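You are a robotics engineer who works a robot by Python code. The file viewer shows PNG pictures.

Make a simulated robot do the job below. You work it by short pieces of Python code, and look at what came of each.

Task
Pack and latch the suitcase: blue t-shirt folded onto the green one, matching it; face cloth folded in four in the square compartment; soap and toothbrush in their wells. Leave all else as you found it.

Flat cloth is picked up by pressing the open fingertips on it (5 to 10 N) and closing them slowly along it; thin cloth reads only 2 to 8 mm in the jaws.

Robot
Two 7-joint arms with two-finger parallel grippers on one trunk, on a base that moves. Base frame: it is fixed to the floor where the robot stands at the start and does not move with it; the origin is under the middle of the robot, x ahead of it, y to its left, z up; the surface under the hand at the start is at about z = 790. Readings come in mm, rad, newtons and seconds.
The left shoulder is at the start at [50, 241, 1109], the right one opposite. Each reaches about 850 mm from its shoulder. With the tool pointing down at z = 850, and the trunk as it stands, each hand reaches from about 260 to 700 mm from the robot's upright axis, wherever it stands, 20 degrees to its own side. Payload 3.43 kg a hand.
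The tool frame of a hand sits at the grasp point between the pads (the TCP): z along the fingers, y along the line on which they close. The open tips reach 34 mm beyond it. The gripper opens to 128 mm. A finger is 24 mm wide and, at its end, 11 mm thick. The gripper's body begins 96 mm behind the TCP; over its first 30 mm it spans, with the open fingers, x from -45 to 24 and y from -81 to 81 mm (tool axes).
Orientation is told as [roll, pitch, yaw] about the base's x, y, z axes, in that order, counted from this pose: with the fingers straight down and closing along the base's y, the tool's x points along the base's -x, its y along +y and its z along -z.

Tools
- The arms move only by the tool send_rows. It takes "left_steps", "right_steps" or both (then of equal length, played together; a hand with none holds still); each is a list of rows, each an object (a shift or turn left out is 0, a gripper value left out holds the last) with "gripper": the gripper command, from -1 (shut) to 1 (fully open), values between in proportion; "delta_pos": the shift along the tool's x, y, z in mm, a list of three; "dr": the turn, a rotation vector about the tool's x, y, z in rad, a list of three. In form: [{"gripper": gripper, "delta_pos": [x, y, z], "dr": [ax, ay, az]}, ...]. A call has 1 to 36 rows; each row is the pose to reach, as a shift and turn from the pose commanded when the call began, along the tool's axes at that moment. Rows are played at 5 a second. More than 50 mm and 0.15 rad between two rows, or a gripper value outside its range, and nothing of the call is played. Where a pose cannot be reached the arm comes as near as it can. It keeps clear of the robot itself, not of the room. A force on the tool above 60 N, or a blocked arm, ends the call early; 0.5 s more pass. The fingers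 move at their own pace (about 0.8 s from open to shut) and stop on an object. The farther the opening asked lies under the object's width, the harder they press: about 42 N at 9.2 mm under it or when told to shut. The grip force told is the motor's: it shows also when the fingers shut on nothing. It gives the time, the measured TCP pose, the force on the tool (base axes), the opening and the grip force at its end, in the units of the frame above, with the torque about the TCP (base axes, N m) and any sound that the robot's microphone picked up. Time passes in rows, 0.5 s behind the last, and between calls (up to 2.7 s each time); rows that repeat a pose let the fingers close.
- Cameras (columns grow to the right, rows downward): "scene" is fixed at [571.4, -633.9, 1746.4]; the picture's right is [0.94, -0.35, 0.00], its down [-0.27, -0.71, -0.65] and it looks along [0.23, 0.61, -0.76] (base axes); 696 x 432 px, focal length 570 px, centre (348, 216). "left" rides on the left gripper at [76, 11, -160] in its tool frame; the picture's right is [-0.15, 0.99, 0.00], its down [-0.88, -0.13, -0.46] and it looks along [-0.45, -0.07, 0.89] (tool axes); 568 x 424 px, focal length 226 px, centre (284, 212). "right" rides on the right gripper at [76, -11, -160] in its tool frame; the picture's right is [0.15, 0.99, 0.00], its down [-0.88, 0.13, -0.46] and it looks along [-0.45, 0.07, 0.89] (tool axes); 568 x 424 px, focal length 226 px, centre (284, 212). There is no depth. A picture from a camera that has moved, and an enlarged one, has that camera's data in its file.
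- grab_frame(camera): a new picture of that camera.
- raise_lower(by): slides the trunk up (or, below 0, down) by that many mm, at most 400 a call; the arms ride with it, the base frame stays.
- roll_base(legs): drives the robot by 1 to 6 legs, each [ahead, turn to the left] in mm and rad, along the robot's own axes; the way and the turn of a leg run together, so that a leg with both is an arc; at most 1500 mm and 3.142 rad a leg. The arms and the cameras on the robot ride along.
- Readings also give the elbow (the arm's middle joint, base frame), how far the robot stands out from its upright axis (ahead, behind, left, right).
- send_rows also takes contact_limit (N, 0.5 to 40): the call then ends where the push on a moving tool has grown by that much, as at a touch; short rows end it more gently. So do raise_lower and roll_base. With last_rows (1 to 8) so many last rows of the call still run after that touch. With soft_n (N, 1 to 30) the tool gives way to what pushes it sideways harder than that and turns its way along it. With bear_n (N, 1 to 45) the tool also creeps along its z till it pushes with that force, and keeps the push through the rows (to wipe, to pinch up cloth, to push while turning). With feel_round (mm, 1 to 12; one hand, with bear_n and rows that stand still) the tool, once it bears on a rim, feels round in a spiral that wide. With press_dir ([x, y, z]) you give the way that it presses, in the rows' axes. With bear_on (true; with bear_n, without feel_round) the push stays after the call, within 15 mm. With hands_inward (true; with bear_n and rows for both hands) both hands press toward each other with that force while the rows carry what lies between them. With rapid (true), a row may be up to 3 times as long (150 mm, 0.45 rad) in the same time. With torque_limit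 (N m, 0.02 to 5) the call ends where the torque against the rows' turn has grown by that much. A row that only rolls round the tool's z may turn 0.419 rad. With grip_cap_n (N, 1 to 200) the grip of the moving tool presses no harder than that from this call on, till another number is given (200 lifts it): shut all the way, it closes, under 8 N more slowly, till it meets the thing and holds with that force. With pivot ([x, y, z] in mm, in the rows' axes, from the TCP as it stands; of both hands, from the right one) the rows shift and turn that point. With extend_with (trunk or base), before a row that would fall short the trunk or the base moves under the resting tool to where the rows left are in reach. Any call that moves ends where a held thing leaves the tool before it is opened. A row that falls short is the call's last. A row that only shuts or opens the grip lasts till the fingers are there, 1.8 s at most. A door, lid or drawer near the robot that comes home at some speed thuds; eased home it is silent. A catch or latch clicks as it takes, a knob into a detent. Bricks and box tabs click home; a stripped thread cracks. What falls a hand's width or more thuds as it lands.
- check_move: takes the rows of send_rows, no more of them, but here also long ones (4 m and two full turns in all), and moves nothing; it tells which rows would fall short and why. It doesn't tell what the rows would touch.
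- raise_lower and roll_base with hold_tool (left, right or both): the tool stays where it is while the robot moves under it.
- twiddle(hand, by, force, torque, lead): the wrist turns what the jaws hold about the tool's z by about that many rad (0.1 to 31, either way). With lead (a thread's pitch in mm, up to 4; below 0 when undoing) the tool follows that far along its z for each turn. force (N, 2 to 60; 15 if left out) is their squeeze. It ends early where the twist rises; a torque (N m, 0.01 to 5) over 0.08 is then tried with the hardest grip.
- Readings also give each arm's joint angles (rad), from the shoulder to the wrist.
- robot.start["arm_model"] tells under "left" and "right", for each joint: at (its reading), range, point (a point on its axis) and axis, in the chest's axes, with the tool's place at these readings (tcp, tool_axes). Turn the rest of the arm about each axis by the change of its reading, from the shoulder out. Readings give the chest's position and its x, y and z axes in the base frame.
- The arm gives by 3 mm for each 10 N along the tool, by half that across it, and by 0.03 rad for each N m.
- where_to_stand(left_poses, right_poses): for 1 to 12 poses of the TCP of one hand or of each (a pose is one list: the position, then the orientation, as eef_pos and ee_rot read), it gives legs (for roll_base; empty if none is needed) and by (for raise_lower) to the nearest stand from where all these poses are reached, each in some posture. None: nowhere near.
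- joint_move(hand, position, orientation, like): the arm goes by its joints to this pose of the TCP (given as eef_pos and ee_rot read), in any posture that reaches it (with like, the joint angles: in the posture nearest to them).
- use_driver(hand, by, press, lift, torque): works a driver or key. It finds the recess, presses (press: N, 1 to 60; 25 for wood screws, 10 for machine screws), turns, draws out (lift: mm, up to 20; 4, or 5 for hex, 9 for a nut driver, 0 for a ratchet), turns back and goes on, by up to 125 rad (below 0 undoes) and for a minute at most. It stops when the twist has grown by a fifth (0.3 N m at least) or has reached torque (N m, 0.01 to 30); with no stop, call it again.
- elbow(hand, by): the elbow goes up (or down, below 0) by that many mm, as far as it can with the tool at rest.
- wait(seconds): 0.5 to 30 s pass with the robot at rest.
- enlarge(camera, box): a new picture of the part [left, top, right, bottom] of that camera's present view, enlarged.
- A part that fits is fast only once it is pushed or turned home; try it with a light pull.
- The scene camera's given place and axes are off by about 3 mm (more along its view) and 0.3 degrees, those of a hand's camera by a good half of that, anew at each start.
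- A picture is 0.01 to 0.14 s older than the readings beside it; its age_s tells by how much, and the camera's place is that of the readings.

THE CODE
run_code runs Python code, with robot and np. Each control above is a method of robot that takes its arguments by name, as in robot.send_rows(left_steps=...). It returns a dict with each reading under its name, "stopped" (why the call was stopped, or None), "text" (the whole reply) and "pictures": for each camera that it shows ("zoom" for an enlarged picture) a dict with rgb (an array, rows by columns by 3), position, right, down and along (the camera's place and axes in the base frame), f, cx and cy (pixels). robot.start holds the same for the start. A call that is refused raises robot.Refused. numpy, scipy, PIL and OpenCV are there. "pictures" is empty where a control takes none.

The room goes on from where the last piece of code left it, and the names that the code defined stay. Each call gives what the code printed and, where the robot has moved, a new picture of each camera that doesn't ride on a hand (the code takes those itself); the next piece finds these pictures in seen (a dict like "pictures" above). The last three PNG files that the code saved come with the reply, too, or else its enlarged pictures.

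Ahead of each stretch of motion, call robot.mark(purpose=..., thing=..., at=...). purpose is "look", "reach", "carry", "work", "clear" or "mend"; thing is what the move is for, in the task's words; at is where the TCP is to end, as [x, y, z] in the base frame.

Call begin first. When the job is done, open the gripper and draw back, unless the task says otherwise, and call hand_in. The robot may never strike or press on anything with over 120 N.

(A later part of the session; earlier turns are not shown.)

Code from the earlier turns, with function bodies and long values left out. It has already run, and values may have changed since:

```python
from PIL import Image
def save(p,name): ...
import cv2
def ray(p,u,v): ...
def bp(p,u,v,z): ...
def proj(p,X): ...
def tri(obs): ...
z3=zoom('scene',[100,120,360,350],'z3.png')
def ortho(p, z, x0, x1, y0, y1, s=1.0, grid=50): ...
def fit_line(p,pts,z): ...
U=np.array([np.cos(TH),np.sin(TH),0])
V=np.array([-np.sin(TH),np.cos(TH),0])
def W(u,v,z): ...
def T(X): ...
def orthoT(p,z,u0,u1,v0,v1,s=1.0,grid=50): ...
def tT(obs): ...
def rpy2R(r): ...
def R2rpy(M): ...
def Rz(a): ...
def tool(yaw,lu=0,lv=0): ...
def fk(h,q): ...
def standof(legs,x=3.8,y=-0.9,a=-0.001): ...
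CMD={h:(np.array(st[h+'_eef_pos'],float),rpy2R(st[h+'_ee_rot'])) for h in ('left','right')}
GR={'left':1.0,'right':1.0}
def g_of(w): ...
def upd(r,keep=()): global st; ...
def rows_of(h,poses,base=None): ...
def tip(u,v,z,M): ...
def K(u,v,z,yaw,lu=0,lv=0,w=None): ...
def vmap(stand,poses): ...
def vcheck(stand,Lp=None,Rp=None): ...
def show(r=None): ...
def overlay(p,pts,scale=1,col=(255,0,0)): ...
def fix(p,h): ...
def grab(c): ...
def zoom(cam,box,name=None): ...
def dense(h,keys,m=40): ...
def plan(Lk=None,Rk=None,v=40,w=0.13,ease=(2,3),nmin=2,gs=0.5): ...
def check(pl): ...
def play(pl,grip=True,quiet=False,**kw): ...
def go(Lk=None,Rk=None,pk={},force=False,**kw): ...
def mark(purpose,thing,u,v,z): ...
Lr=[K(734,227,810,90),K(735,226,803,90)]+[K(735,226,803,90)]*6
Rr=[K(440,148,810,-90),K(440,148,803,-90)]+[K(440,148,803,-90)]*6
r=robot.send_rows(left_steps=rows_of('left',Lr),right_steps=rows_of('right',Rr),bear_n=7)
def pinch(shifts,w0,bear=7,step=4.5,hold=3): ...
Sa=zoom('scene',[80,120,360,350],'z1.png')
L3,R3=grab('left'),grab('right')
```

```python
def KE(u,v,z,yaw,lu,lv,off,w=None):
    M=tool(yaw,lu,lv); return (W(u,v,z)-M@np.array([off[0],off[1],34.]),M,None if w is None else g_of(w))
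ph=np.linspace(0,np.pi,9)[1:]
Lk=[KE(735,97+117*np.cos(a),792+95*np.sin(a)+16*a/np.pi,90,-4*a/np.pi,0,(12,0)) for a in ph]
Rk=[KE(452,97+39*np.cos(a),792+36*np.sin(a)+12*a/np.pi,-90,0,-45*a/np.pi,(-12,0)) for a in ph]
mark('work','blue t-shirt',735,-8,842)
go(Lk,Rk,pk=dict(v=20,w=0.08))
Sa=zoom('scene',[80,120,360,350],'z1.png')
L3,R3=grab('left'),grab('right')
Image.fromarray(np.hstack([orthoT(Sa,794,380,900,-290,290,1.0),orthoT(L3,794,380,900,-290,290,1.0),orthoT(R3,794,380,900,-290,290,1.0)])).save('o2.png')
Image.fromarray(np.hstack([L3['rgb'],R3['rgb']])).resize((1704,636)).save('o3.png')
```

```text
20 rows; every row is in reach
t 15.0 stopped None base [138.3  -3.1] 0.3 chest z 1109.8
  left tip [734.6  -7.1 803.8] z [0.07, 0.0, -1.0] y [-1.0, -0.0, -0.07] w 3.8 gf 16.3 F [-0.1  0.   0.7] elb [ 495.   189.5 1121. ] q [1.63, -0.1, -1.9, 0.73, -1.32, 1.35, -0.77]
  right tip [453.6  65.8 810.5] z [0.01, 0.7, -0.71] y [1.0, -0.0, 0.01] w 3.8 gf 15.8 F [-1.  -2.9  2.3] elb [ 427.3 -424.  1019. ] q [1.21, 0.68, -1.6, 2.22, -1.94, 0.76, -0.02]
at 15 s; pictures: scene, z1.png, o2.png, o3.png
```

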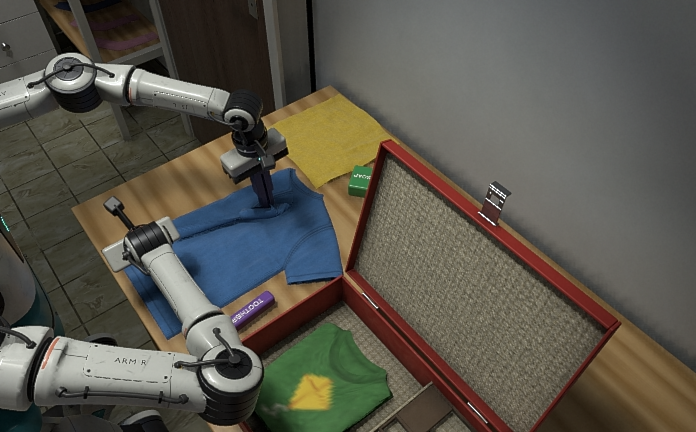

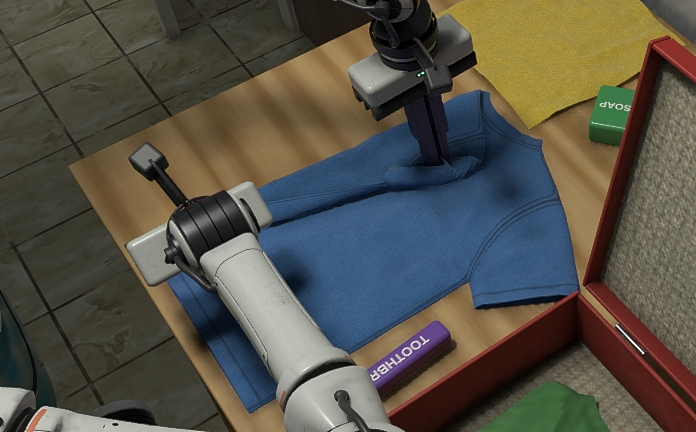

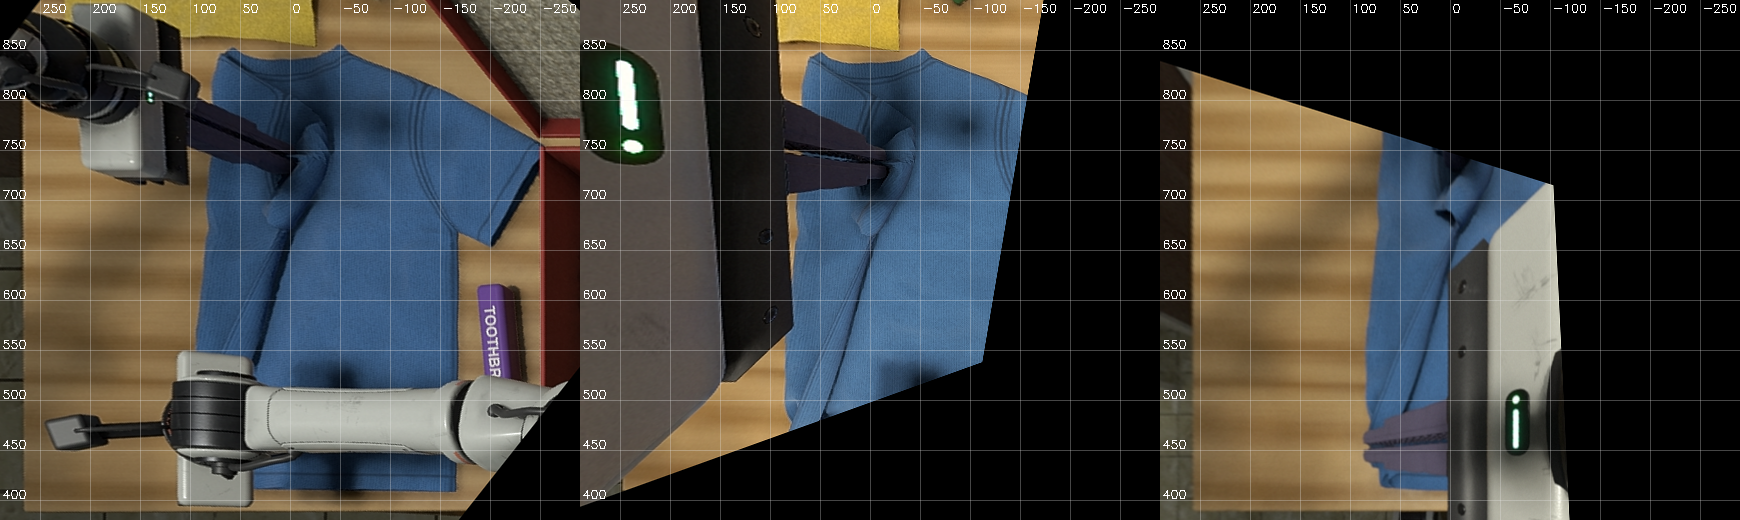

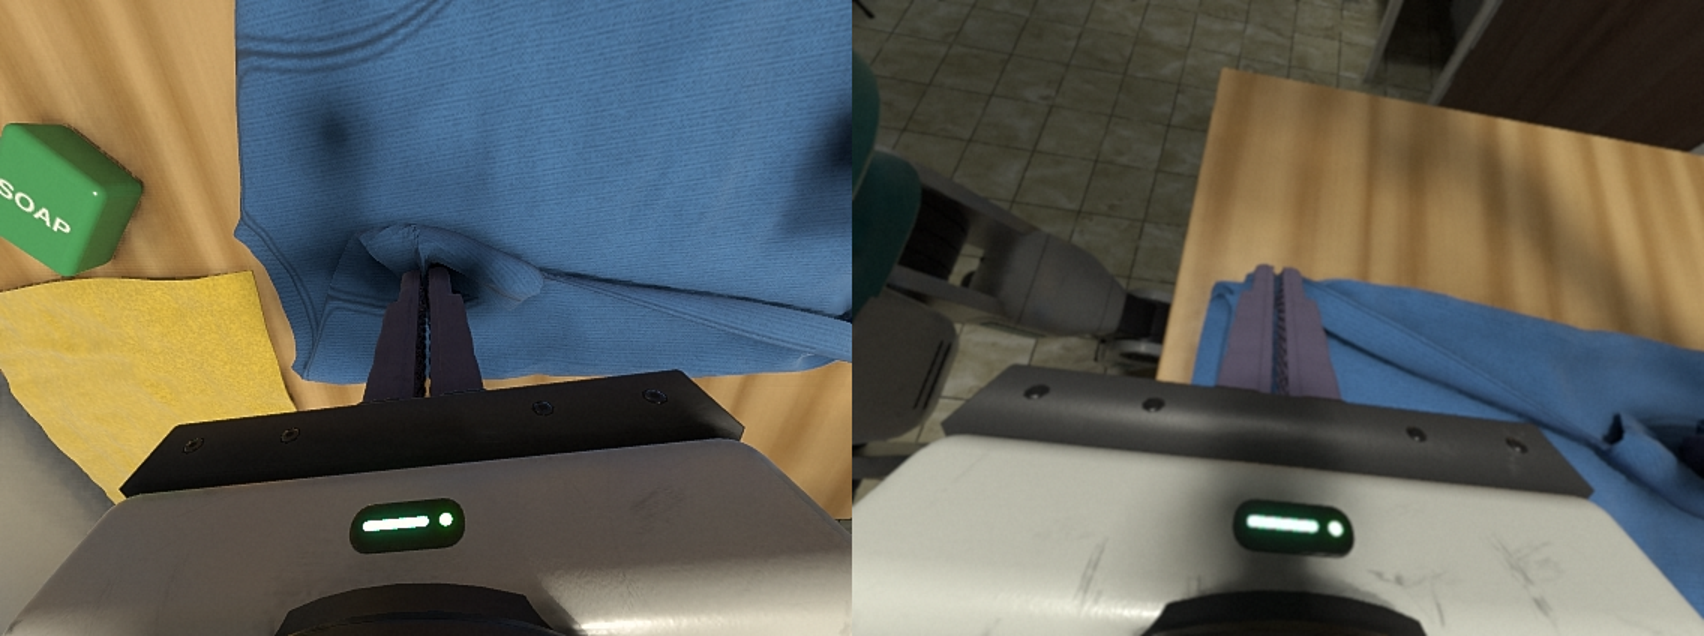

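```python
Lk=[KE(735,v,z,90,-4,0,(12,0)) for v,z in [(20,852),(88,876),(52,850),(20,808)]]
Rk=[KE(452,v,z,-90,0,l,(-12,0)) for v,z,l in [(70,816,-45),(86,824,-45),(78,818,-52),(66,806,-58)]]
mark('mend','blue t-shirt',735,32,842)
go(Lk,Rk,pk=dict(v=18,w=0.08))
def look3(z=794,box=(380,900,-290,290),s=1.0,sbox=[80,120,360,350]):
    global Sa,La,Ra
    Sa=zoom('scene',sbox,'z1.png')
    La,Ra=grab('left'),grab('right')
    Image.fromarray(np.hstack([orthoT(p,z,*box,s) for p in (Sa,La,Ra)])).save('o2.png')
    Image.fromarray(np.hstack([La['rgb'],Ra['rgb']])).resize((1704,636),Image.LANCZOS).save('o3.png')
look3(box=(380,900,-190,170),s=1.6)
```

```text
16 rows; every row is in reach
t 19.3 stopped None base [138.3  -3.2] 0.3 chest z 1108.9
  left tip [735.5  31.9 808.7] z [0.07, -0.01, -1.0] y [-1.0, 0.01, -0.07] w 3.8 gf 16.0 F [-0.2 -0.3 -0.3] elb [ 497.3  232.8 1133. ] q [1.67, 0.04, -1.92, 0.9, -1.32, 1.31, -0.76]
  right tip [453.2  72.1 814. ] z [-0.0, 0.85, -0.53] y [1.0, 0.0, 0.0] w 3.8 gf 15.7 F [-1.4 -2.9  4. ] elb [ 399.4 -448.7 1003. ] q [1.11, 0.78, -1.63, 2.18, -1.83, 0.46, -0.28]
at 19 s; pictures: scene, z1.png, o2.png, o3.png
```

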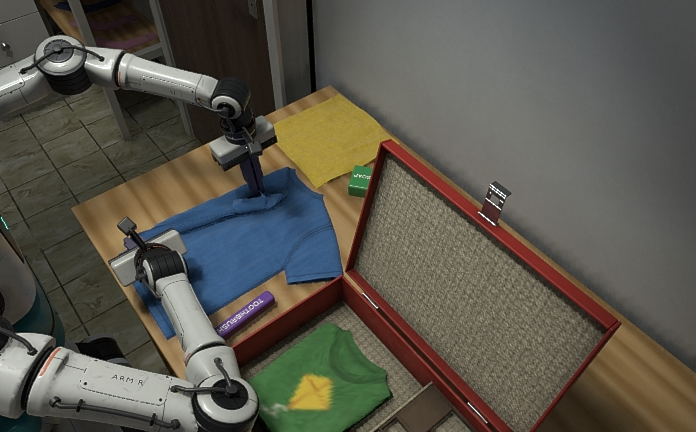

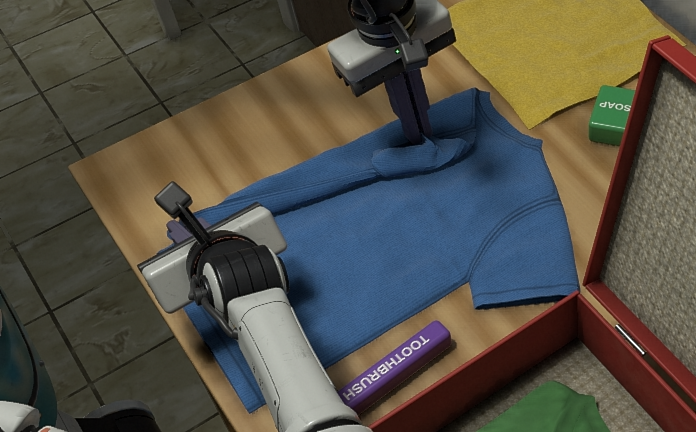

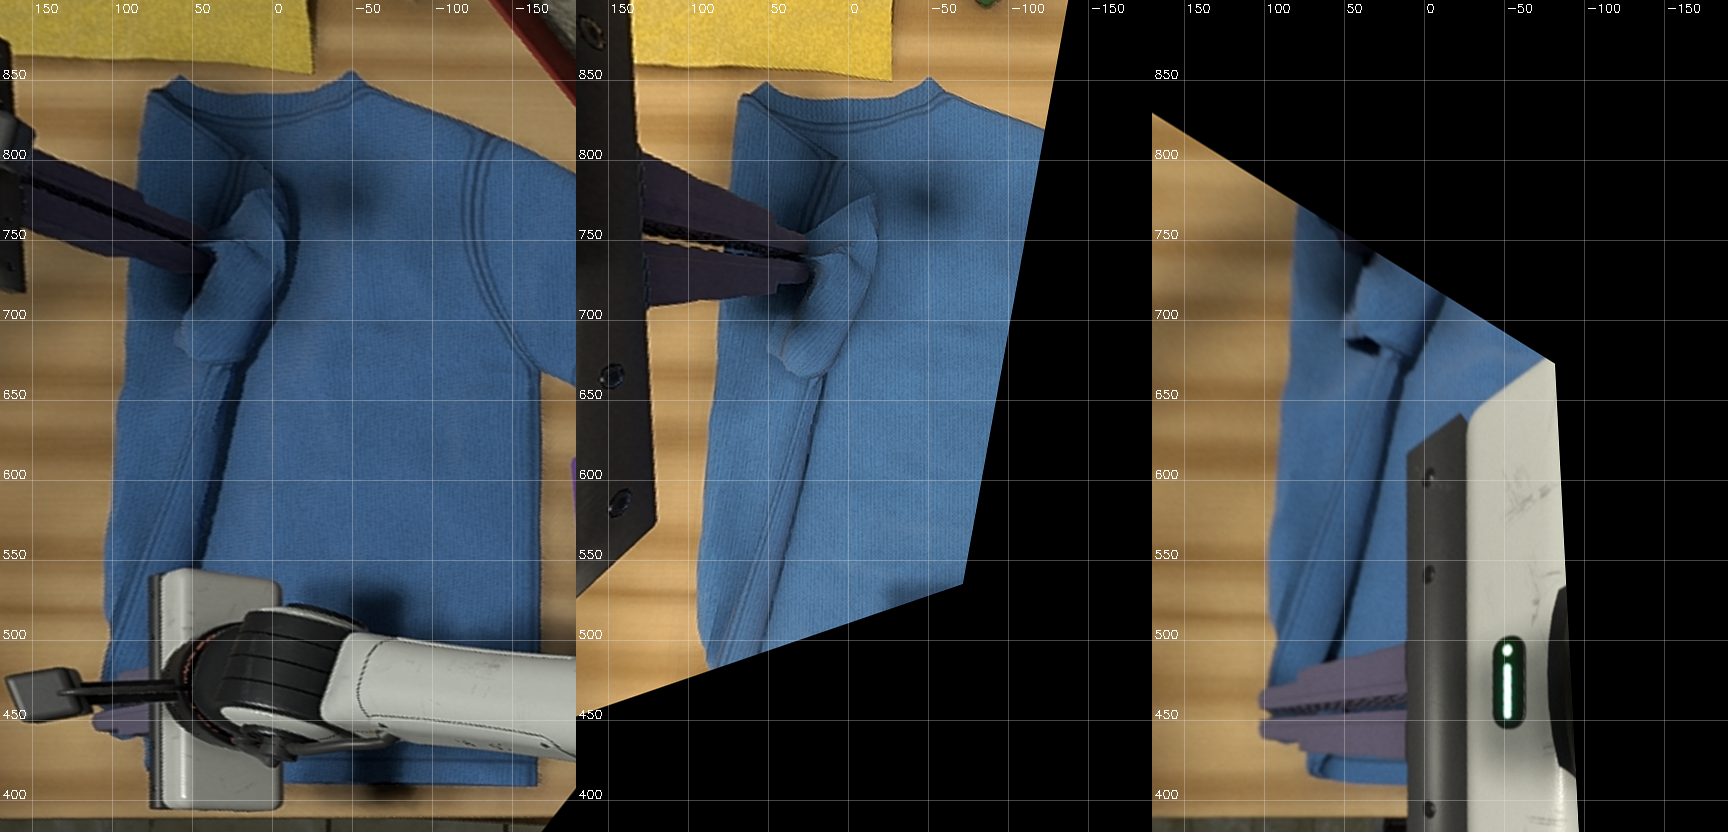

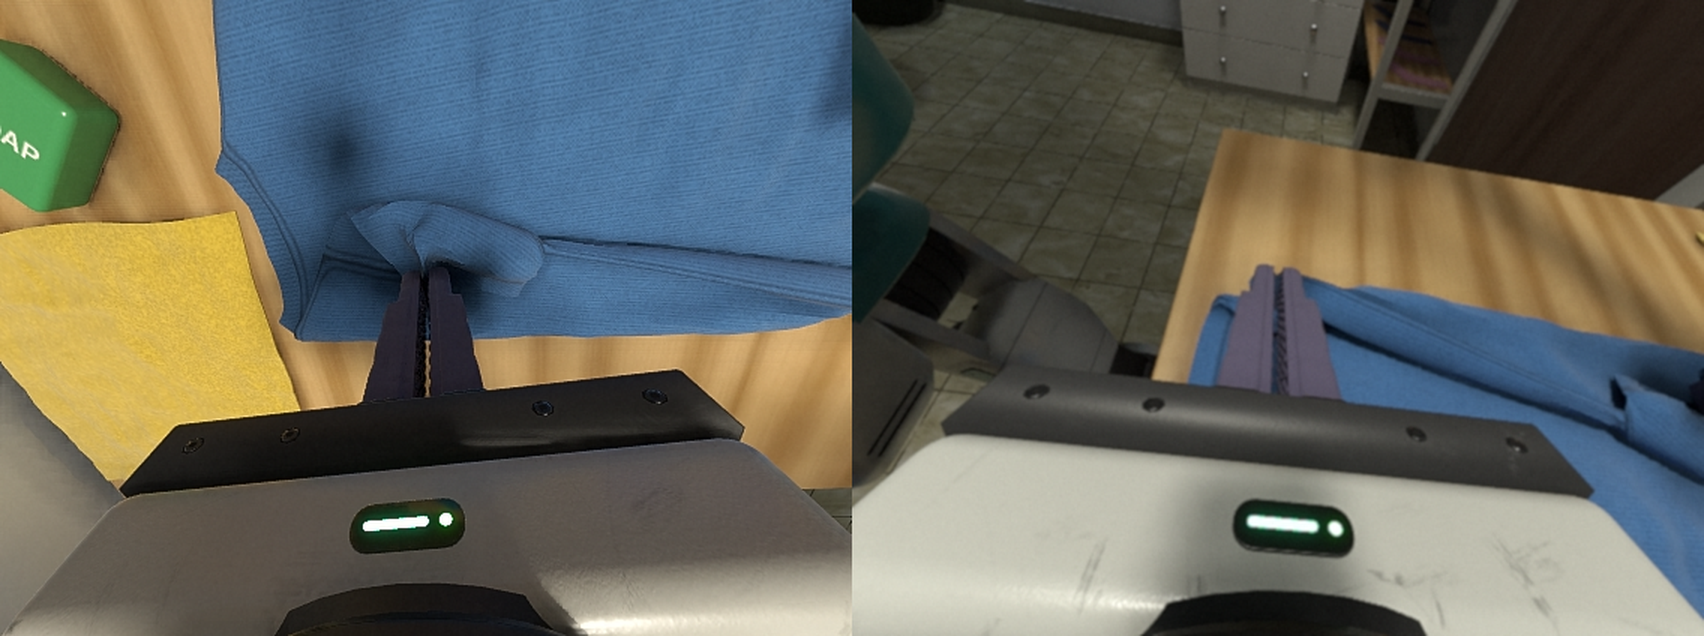

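```python
Lk=[KE(738,v,z,90,-4,0,(12,0)) for v,z in [(75,886),(140,903),(92,888),(44,852),(14,810)]]
Rk=[KE(452,v,z,-90,0,l,(-12,0)) for v,z,l in [(82,820,-54),(96,826,-50),(84,822,-54),(72,815,-58),(62,808,-62)]]
mark('mend','blue t-shirt',738,26,844)
go(Lk,Rk,pk=dict(v=22,w=0.08))
look3(box=(380,900,-190,170),s=1.6)
```

```text
18 rows; every row is in reach
t 23.3 stopped None base [138.3  -3.1] 0.3 chest z 1109.0
  left tip [738.3  25.1 810.6] z [0.07, -0.01, -1.0] y [-1.0, 0.01, -0.07] w 3.8 gf 15.8 F [ 0.7  0.7 -0.2] elb [ 497.4  223.3 1132. ] q [1.67, 0.01, -1.92, 0.86, -1.32, 1.32, -0.77]
  right tip [453.3  67.  815.9] z [0.0, 0.88, -0.47] y [1.0, -0.0, 0.0] w 3.8 gf 15.4 F [-0.4 -2.8  2.6] elb [ 386.7 -459.3 1000. ] q [1.07, 0.83, -1.64, 2.17, -1.7, 0.37, -0.46]
at 23 s; pictures: scene, z1.png, o2.png, o3.png
```

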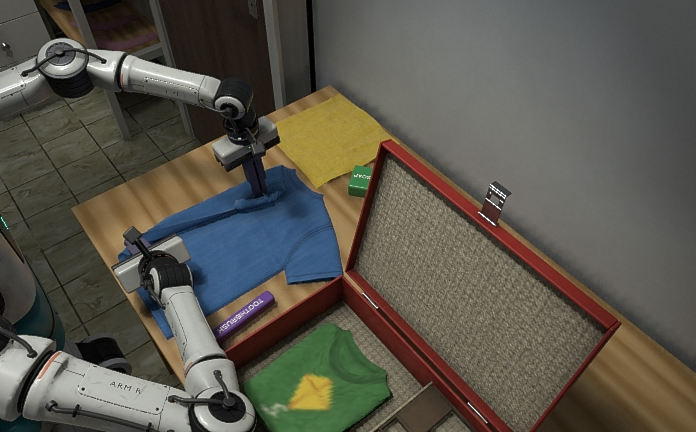

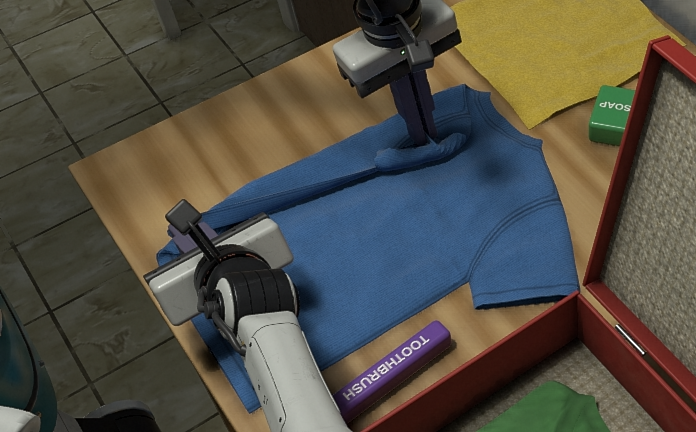

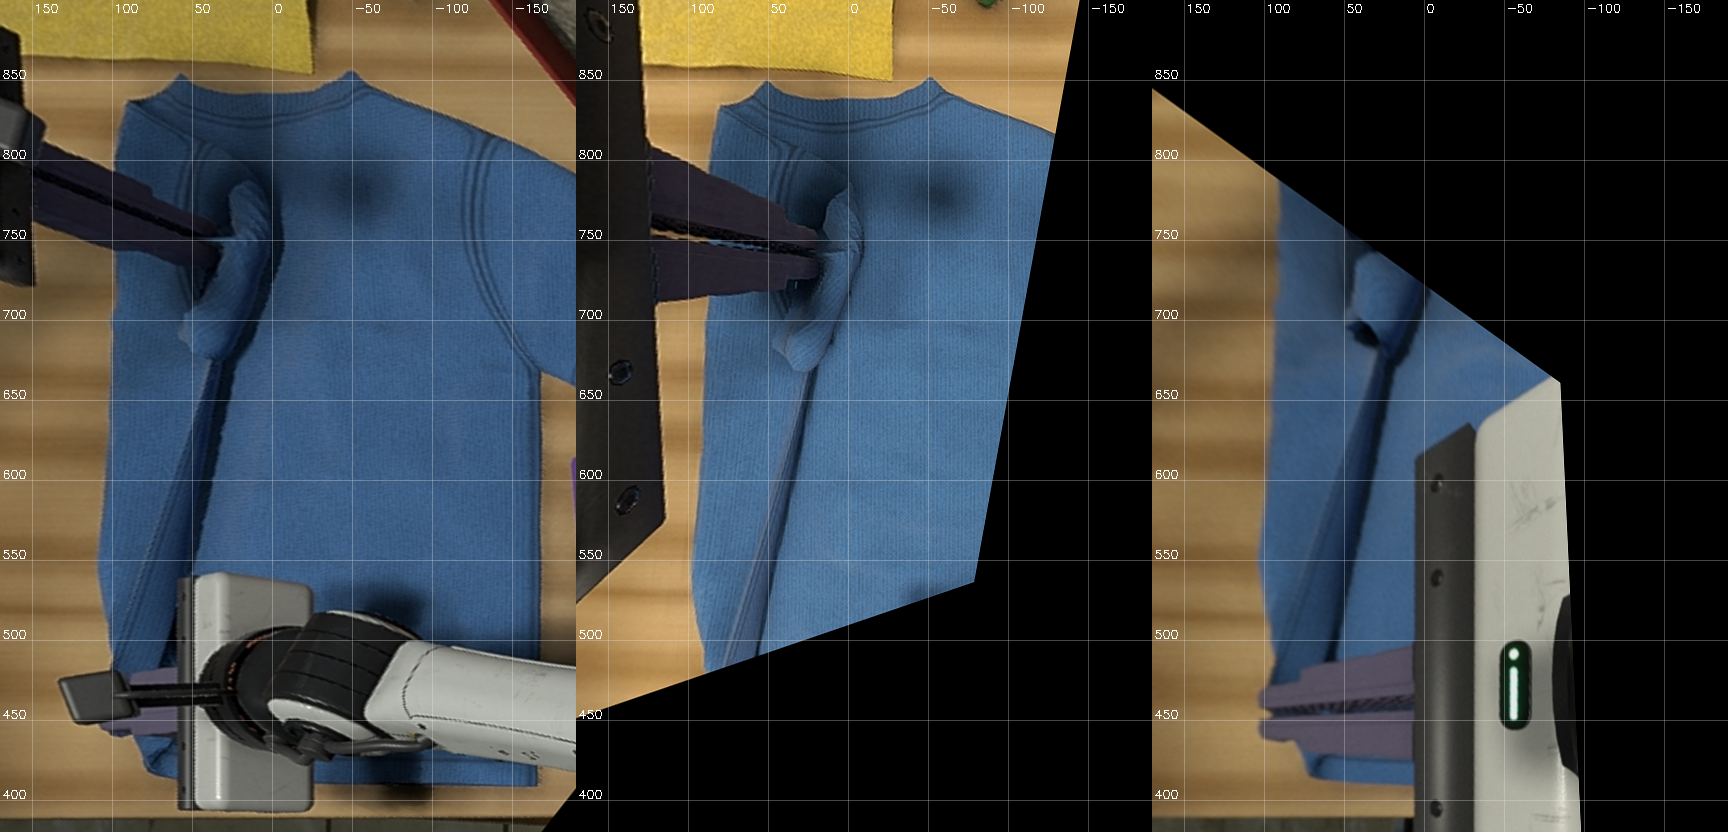

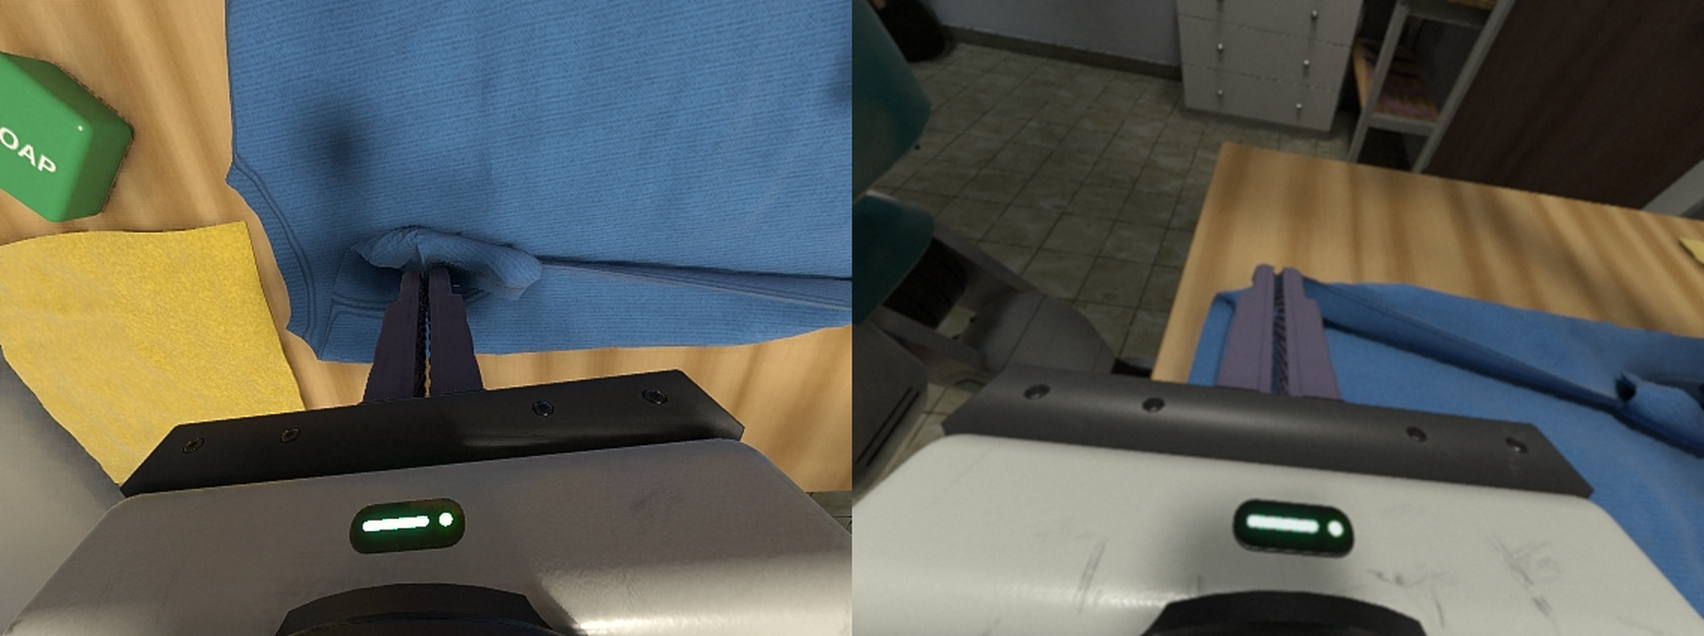

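```python
mark('clear','blue t-shirt',725,-10,915)
Lk=[KE(738,12,814,90,-4,0,(12,0),w=30),KE(736,-2,835,90,-4,0,(12,0),w=40),KE(725,-22,880,90,-6,0,(12,0),w=40)]
Rk=[KE(452,58,810,-90,0,-62,(-12,0),w=30),KE(452,34,824,-90,0,-58,(-12,0),w=40),KE(462,-30,880,-90,0,-42,(-12,0),w=40)]
go(Lk,Rk,pk=dict(v=25,w=0.1,gs=0.12,ease=(1,2)))
look3(box=(380,900,-190,170),s=1.6)
```

```text
11 rows; every row is in reach
t 30.9 stopped None base [138.3  -3.2] 0.3 chest z 1109.0
  left tip [724.8 -10.3 881. ] z [0.11, -0.01, -0.99] y [-0.99, 0.01, -0.11] w 39.2 gf 0.1 F [ 0.6  0.2 -1.3] elb [ 491.   209.6 1170. ] q [1.79, -0.03, -1.87, 0.9, -1.29, 1.41, -0.69]
  right tip [462.3 -21.7 885.5] z [0.01, 0.67, -0.74] y [1.0, -0.0, 0.0] w 39.2 gf 0.1 F [-0.1 -2.1  1.8] elb [ 377.3 -492.  1085. ] q [1.44, 0.99, -1.52, 2.34, -1.48, 0.86, -0.28]
at 31 s; pictures: scene, z1.png, o2.png, o3.png
```

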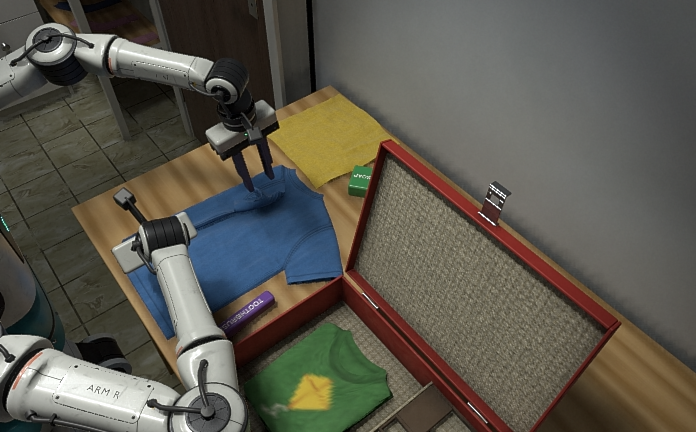

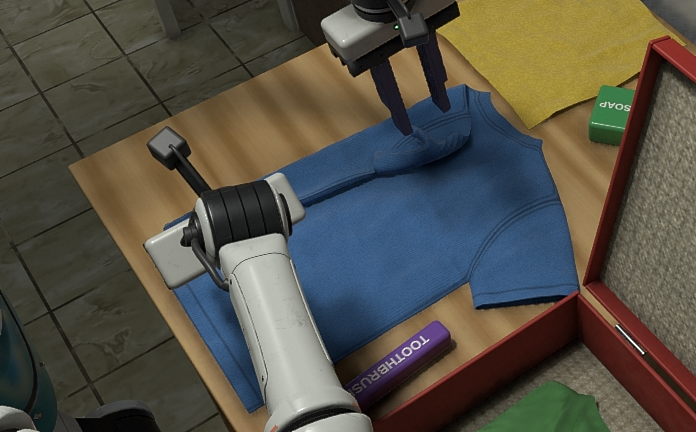

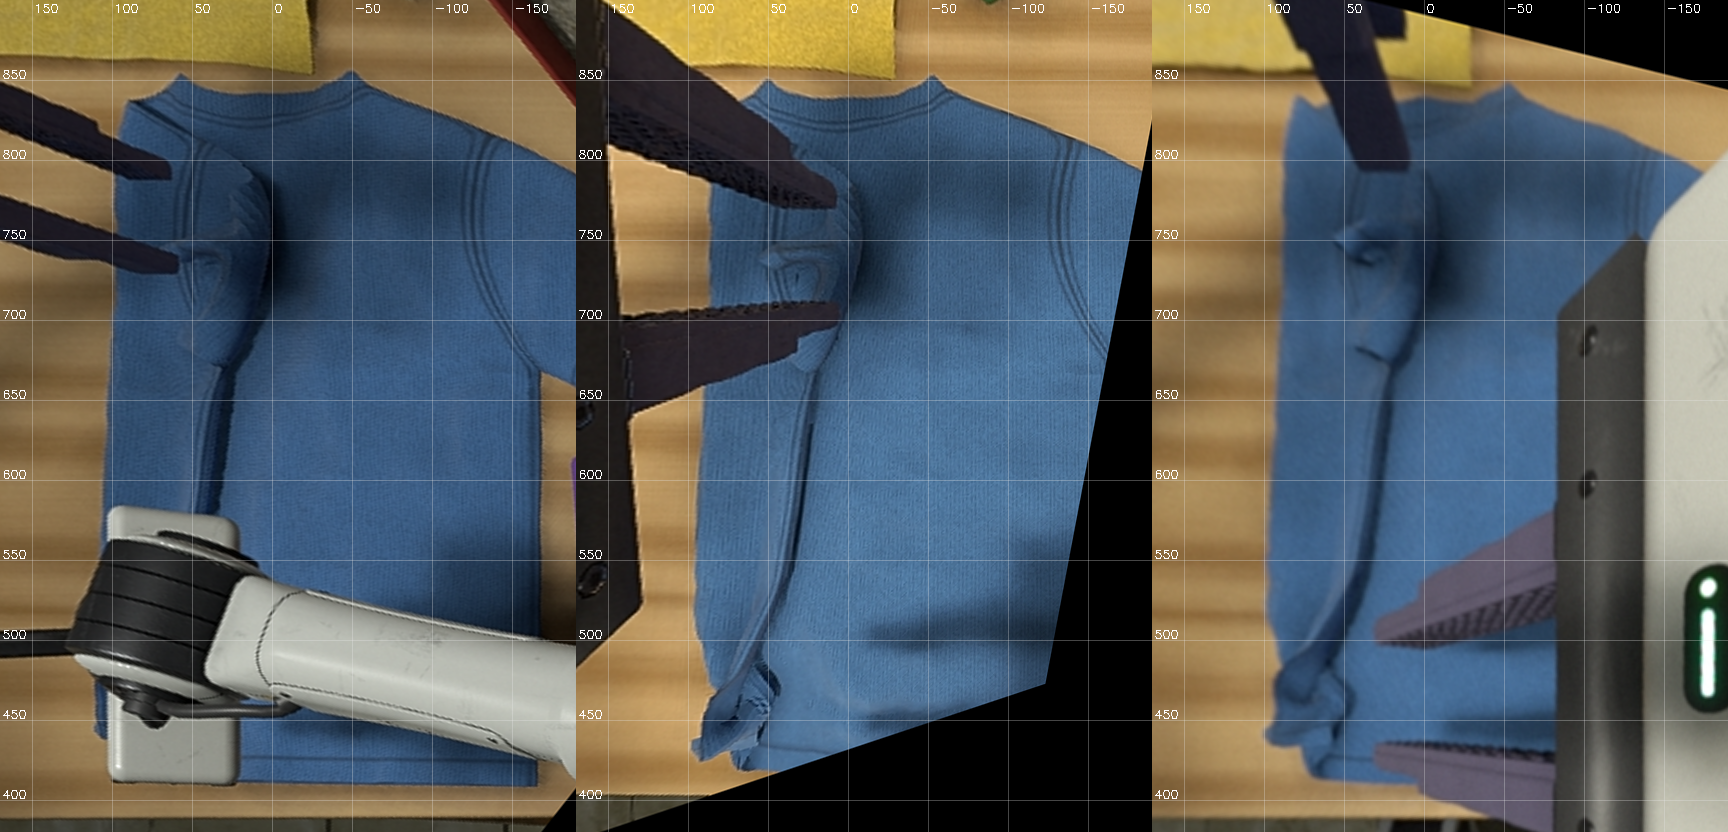

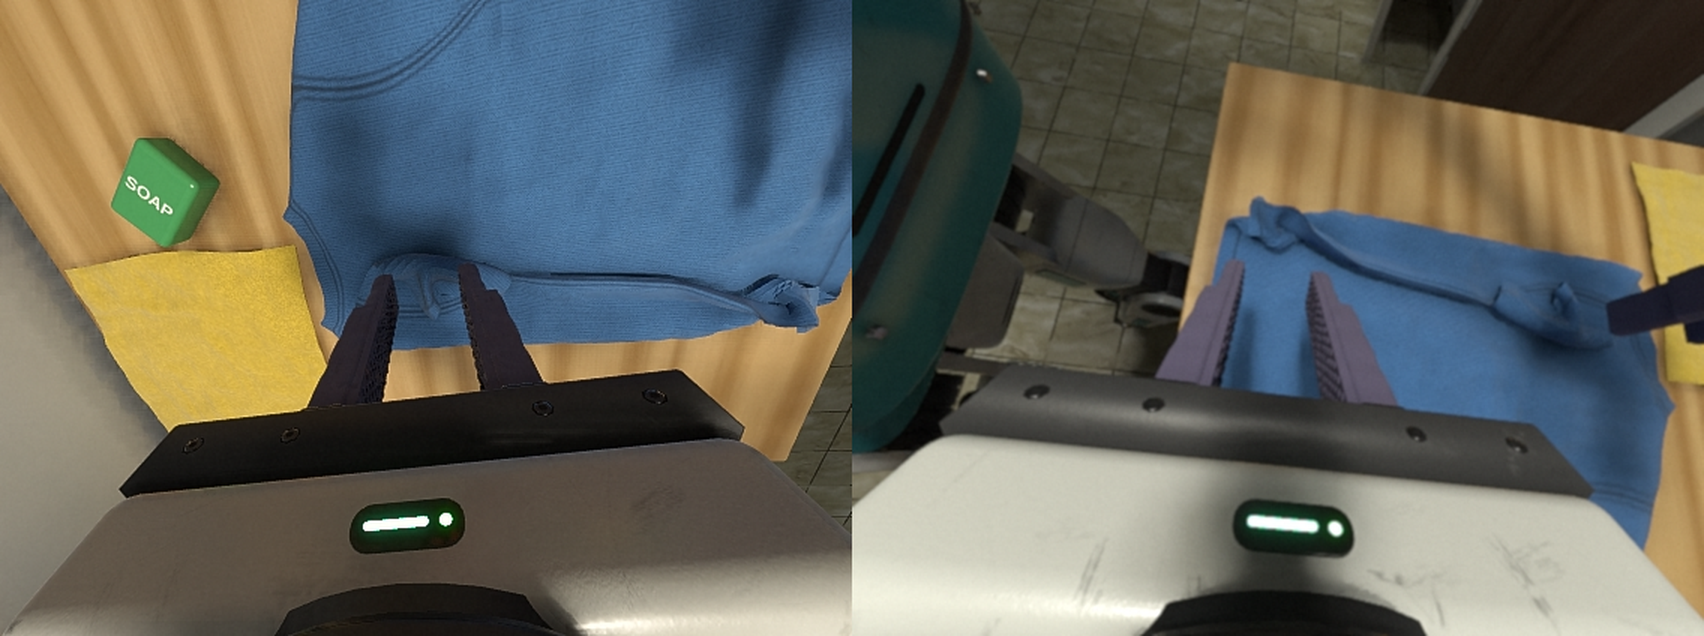

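```python
def zoom_at(cam,p,X,half=45,name=None,gain=1.4):
    u,v=proj(p,X); H,Wd=p['rgb'].shape[:2]; hx=half*Wd/H
    u=np.clip(u,hx,Wd-hx); v=np.clip(v,half,H-half)
    z=zoom(cam,[int(u-hx),int(v-half),int(u+hx),int(v+half)])
    return z
def sheet(ps,name,gain=1.4,scale=1.5):
    ims=[cv2.resize(np.clip(p['rgb']*gain,0,255).astype(np.uint8),(int(p['rgb'].shape[1]*424*scale/p['rgb'].shape[0]),int(424*scale)),interpolation=cv2.INTER_CUBIC) for p in ps]
    Image.fromarray(np.hstack(ims)).save(name)
a=zoom_at('left',La,W(450,70,800),38); b=zoom_at('right',Ra,W(450,70,800),38)
sheet([a,b],'z1.png')
c=zoom_at('left',La,W(735,30,800),45); d=zoom_at('right',Ra,W(735,30,800),45)
sheet([c,d],'z2.png')
Sf=grab('scene'); e=zoom_at('scene',Sf,W(735,30,800),36); sheet([e],'z3.png')
```

```text
at 31 s; pictures: z1.png, z2.png, z3.png
```

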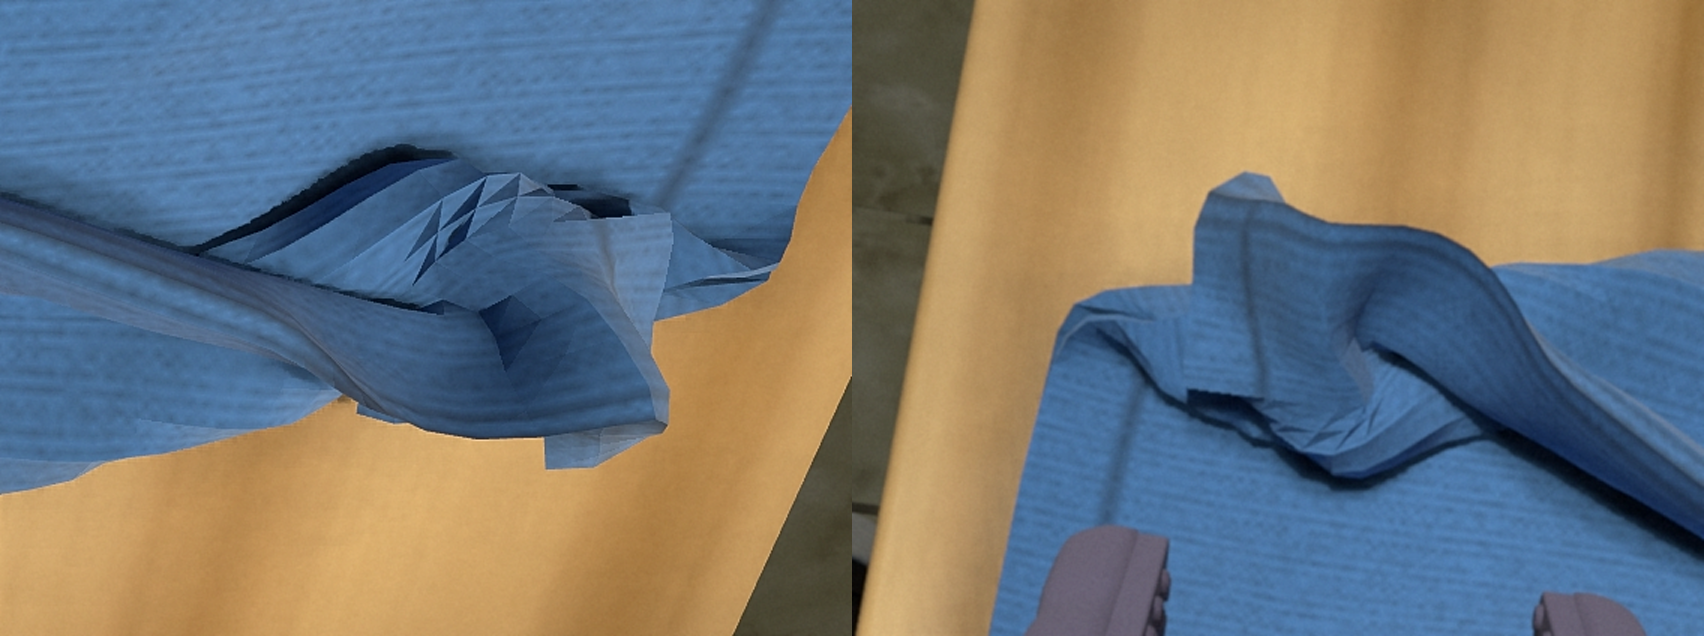

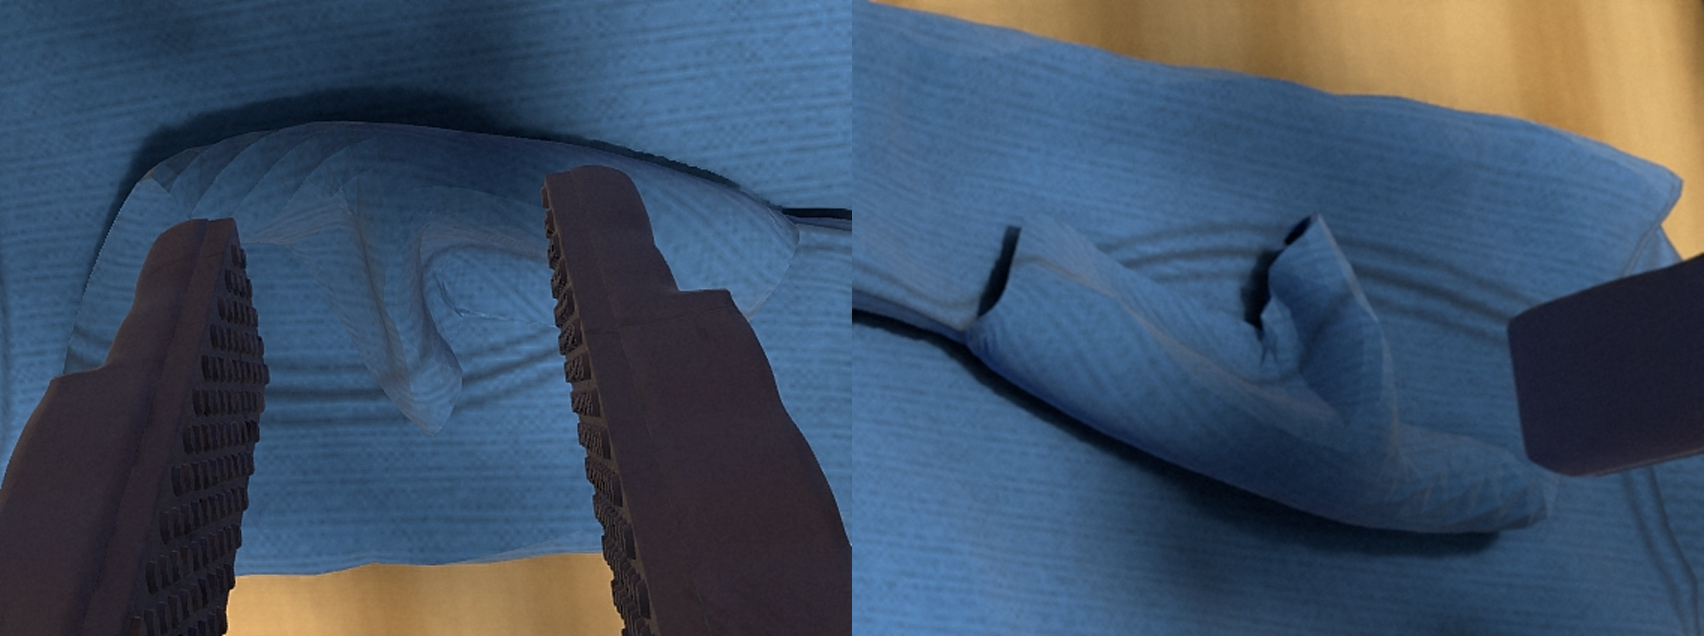

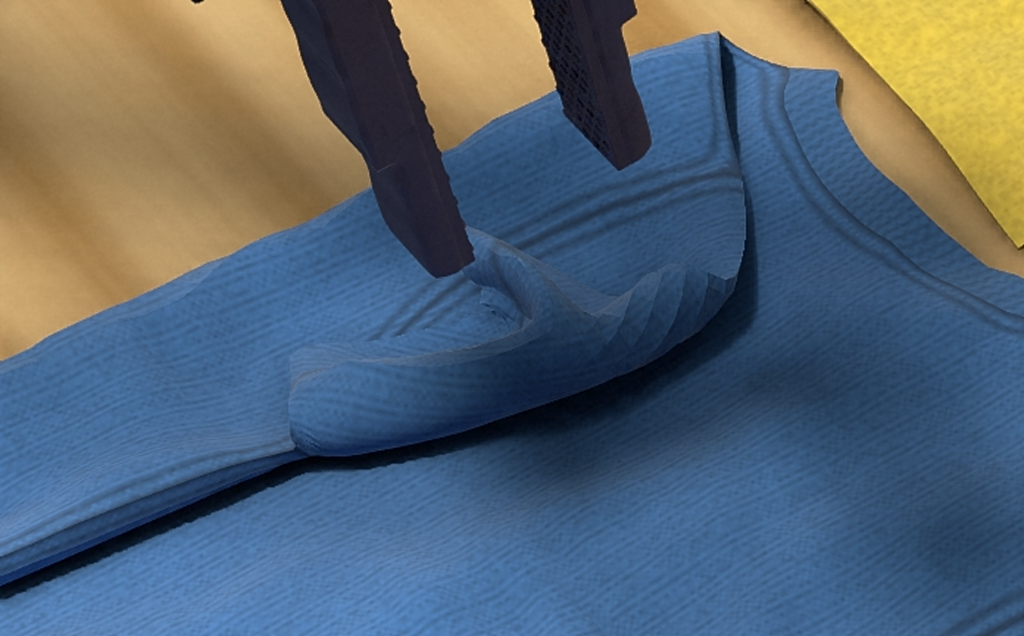

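```python
def ab(pa,pb): return tT([(a,pa[0]/1.5,pa[1]/1.5),(b,(pb[0]-852)/1.5,pb[1]/1.5)])
print('tip',ab((668,430),(1210,195)))
print('tip2',ab((546,466),(1248,173)))
print('hem kink',ab((670,213),(1188,392)))
print('seam/hemline',ab((610,432),(1248,208)))
print('crumple',ab((495,180),(1325,445)))
print('fold end',ab((778,264),(1060,335)))
print('sleeve tip',tT([(c,432/1.5,432/1.5),(d,(1318-852)/1.5,214/1.5),(e,470/1.472,230/1.472)]))
print('cuff low',tT([(d,(1018-852)/1.5,228/1.5),(e,292/1.472,352/1.472)]))
print('armpit',tT([(c,790/1.5,215/1.5),(d,(970-852)/1.5,330/1.5),(e,293/1.472,445/1.472)]))
print('soap view saved'); Lsoap1=La
```

```text
tip (array([435.2,  85.9, 806.5]), [array([1.3, 4.3]), array([-0.3,  4. ])])
tip2 (array([440.6,  96.6, 797.9]), [array([1.7, 5.6]), array([-0.4,  5.2])])
hem kink (array([435.6,  56.5, 795.7]), [array([0.5, 1.5]), array([-0. ,  1.4])])
seam/hemline (array([441.6,  85.7, 805.5]), [array([0.8, 2.4]), array([-0.1,  2.3])])
crumple (array([459.2,  49.3, 796.7]), [array([0.9, 4.8]), array([-0.3,  4.2])])
fold end (array([412.3,  69.2, 787.5]), [array([-0.3, -3.4]), array([ 0.4, -2.9])])
sleeve tip (array([736.4,  49.9, 811.2]), [array([1.2, 7.7]), array([ 6.8, -0.6]), array([1.2, 7.5])])
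cuff low (array([678.7,  43.7, 806.8]), [array([ 14.8, -11.5]), array([-0.2, 12.8])])
armpit (array([666.8,  18.5, 804.4]), [array([ 9.9, 12. ]), array([ 8.3, -1.7]), array([7.5, 9.3])])
soap view saved
at 31 s; pictures: none, as the robot has not moved
```

```python
def bpv(p,u,v,vv):
    d=ray(p,u,v); t=(vv-p['position']@V)/(d@V); return T(p['position']+t*d)
def bpu(p,u,v,uu):
    d=ray(p,u,v); t=(uu-p['position']@U)/(d@U); return T(p['position']+t*d)
Z1=zoom('scene',[320,120,440,300]); Z2=zoom('scene',[440,150,640,350]); Z3=zoom('scene',[320,250,420,320])
sheet([Z1],'z1.png',1.3,2); sheet([Z2],'z2.png',1.3,2); sheet([Z3],'z3.png',1.3,2)
print(T(Sf['position']))
```

```text
[ 351.6 -777.6 1746.4]
at 31 s; pictures: z1.png, z2.png, z3.png
```

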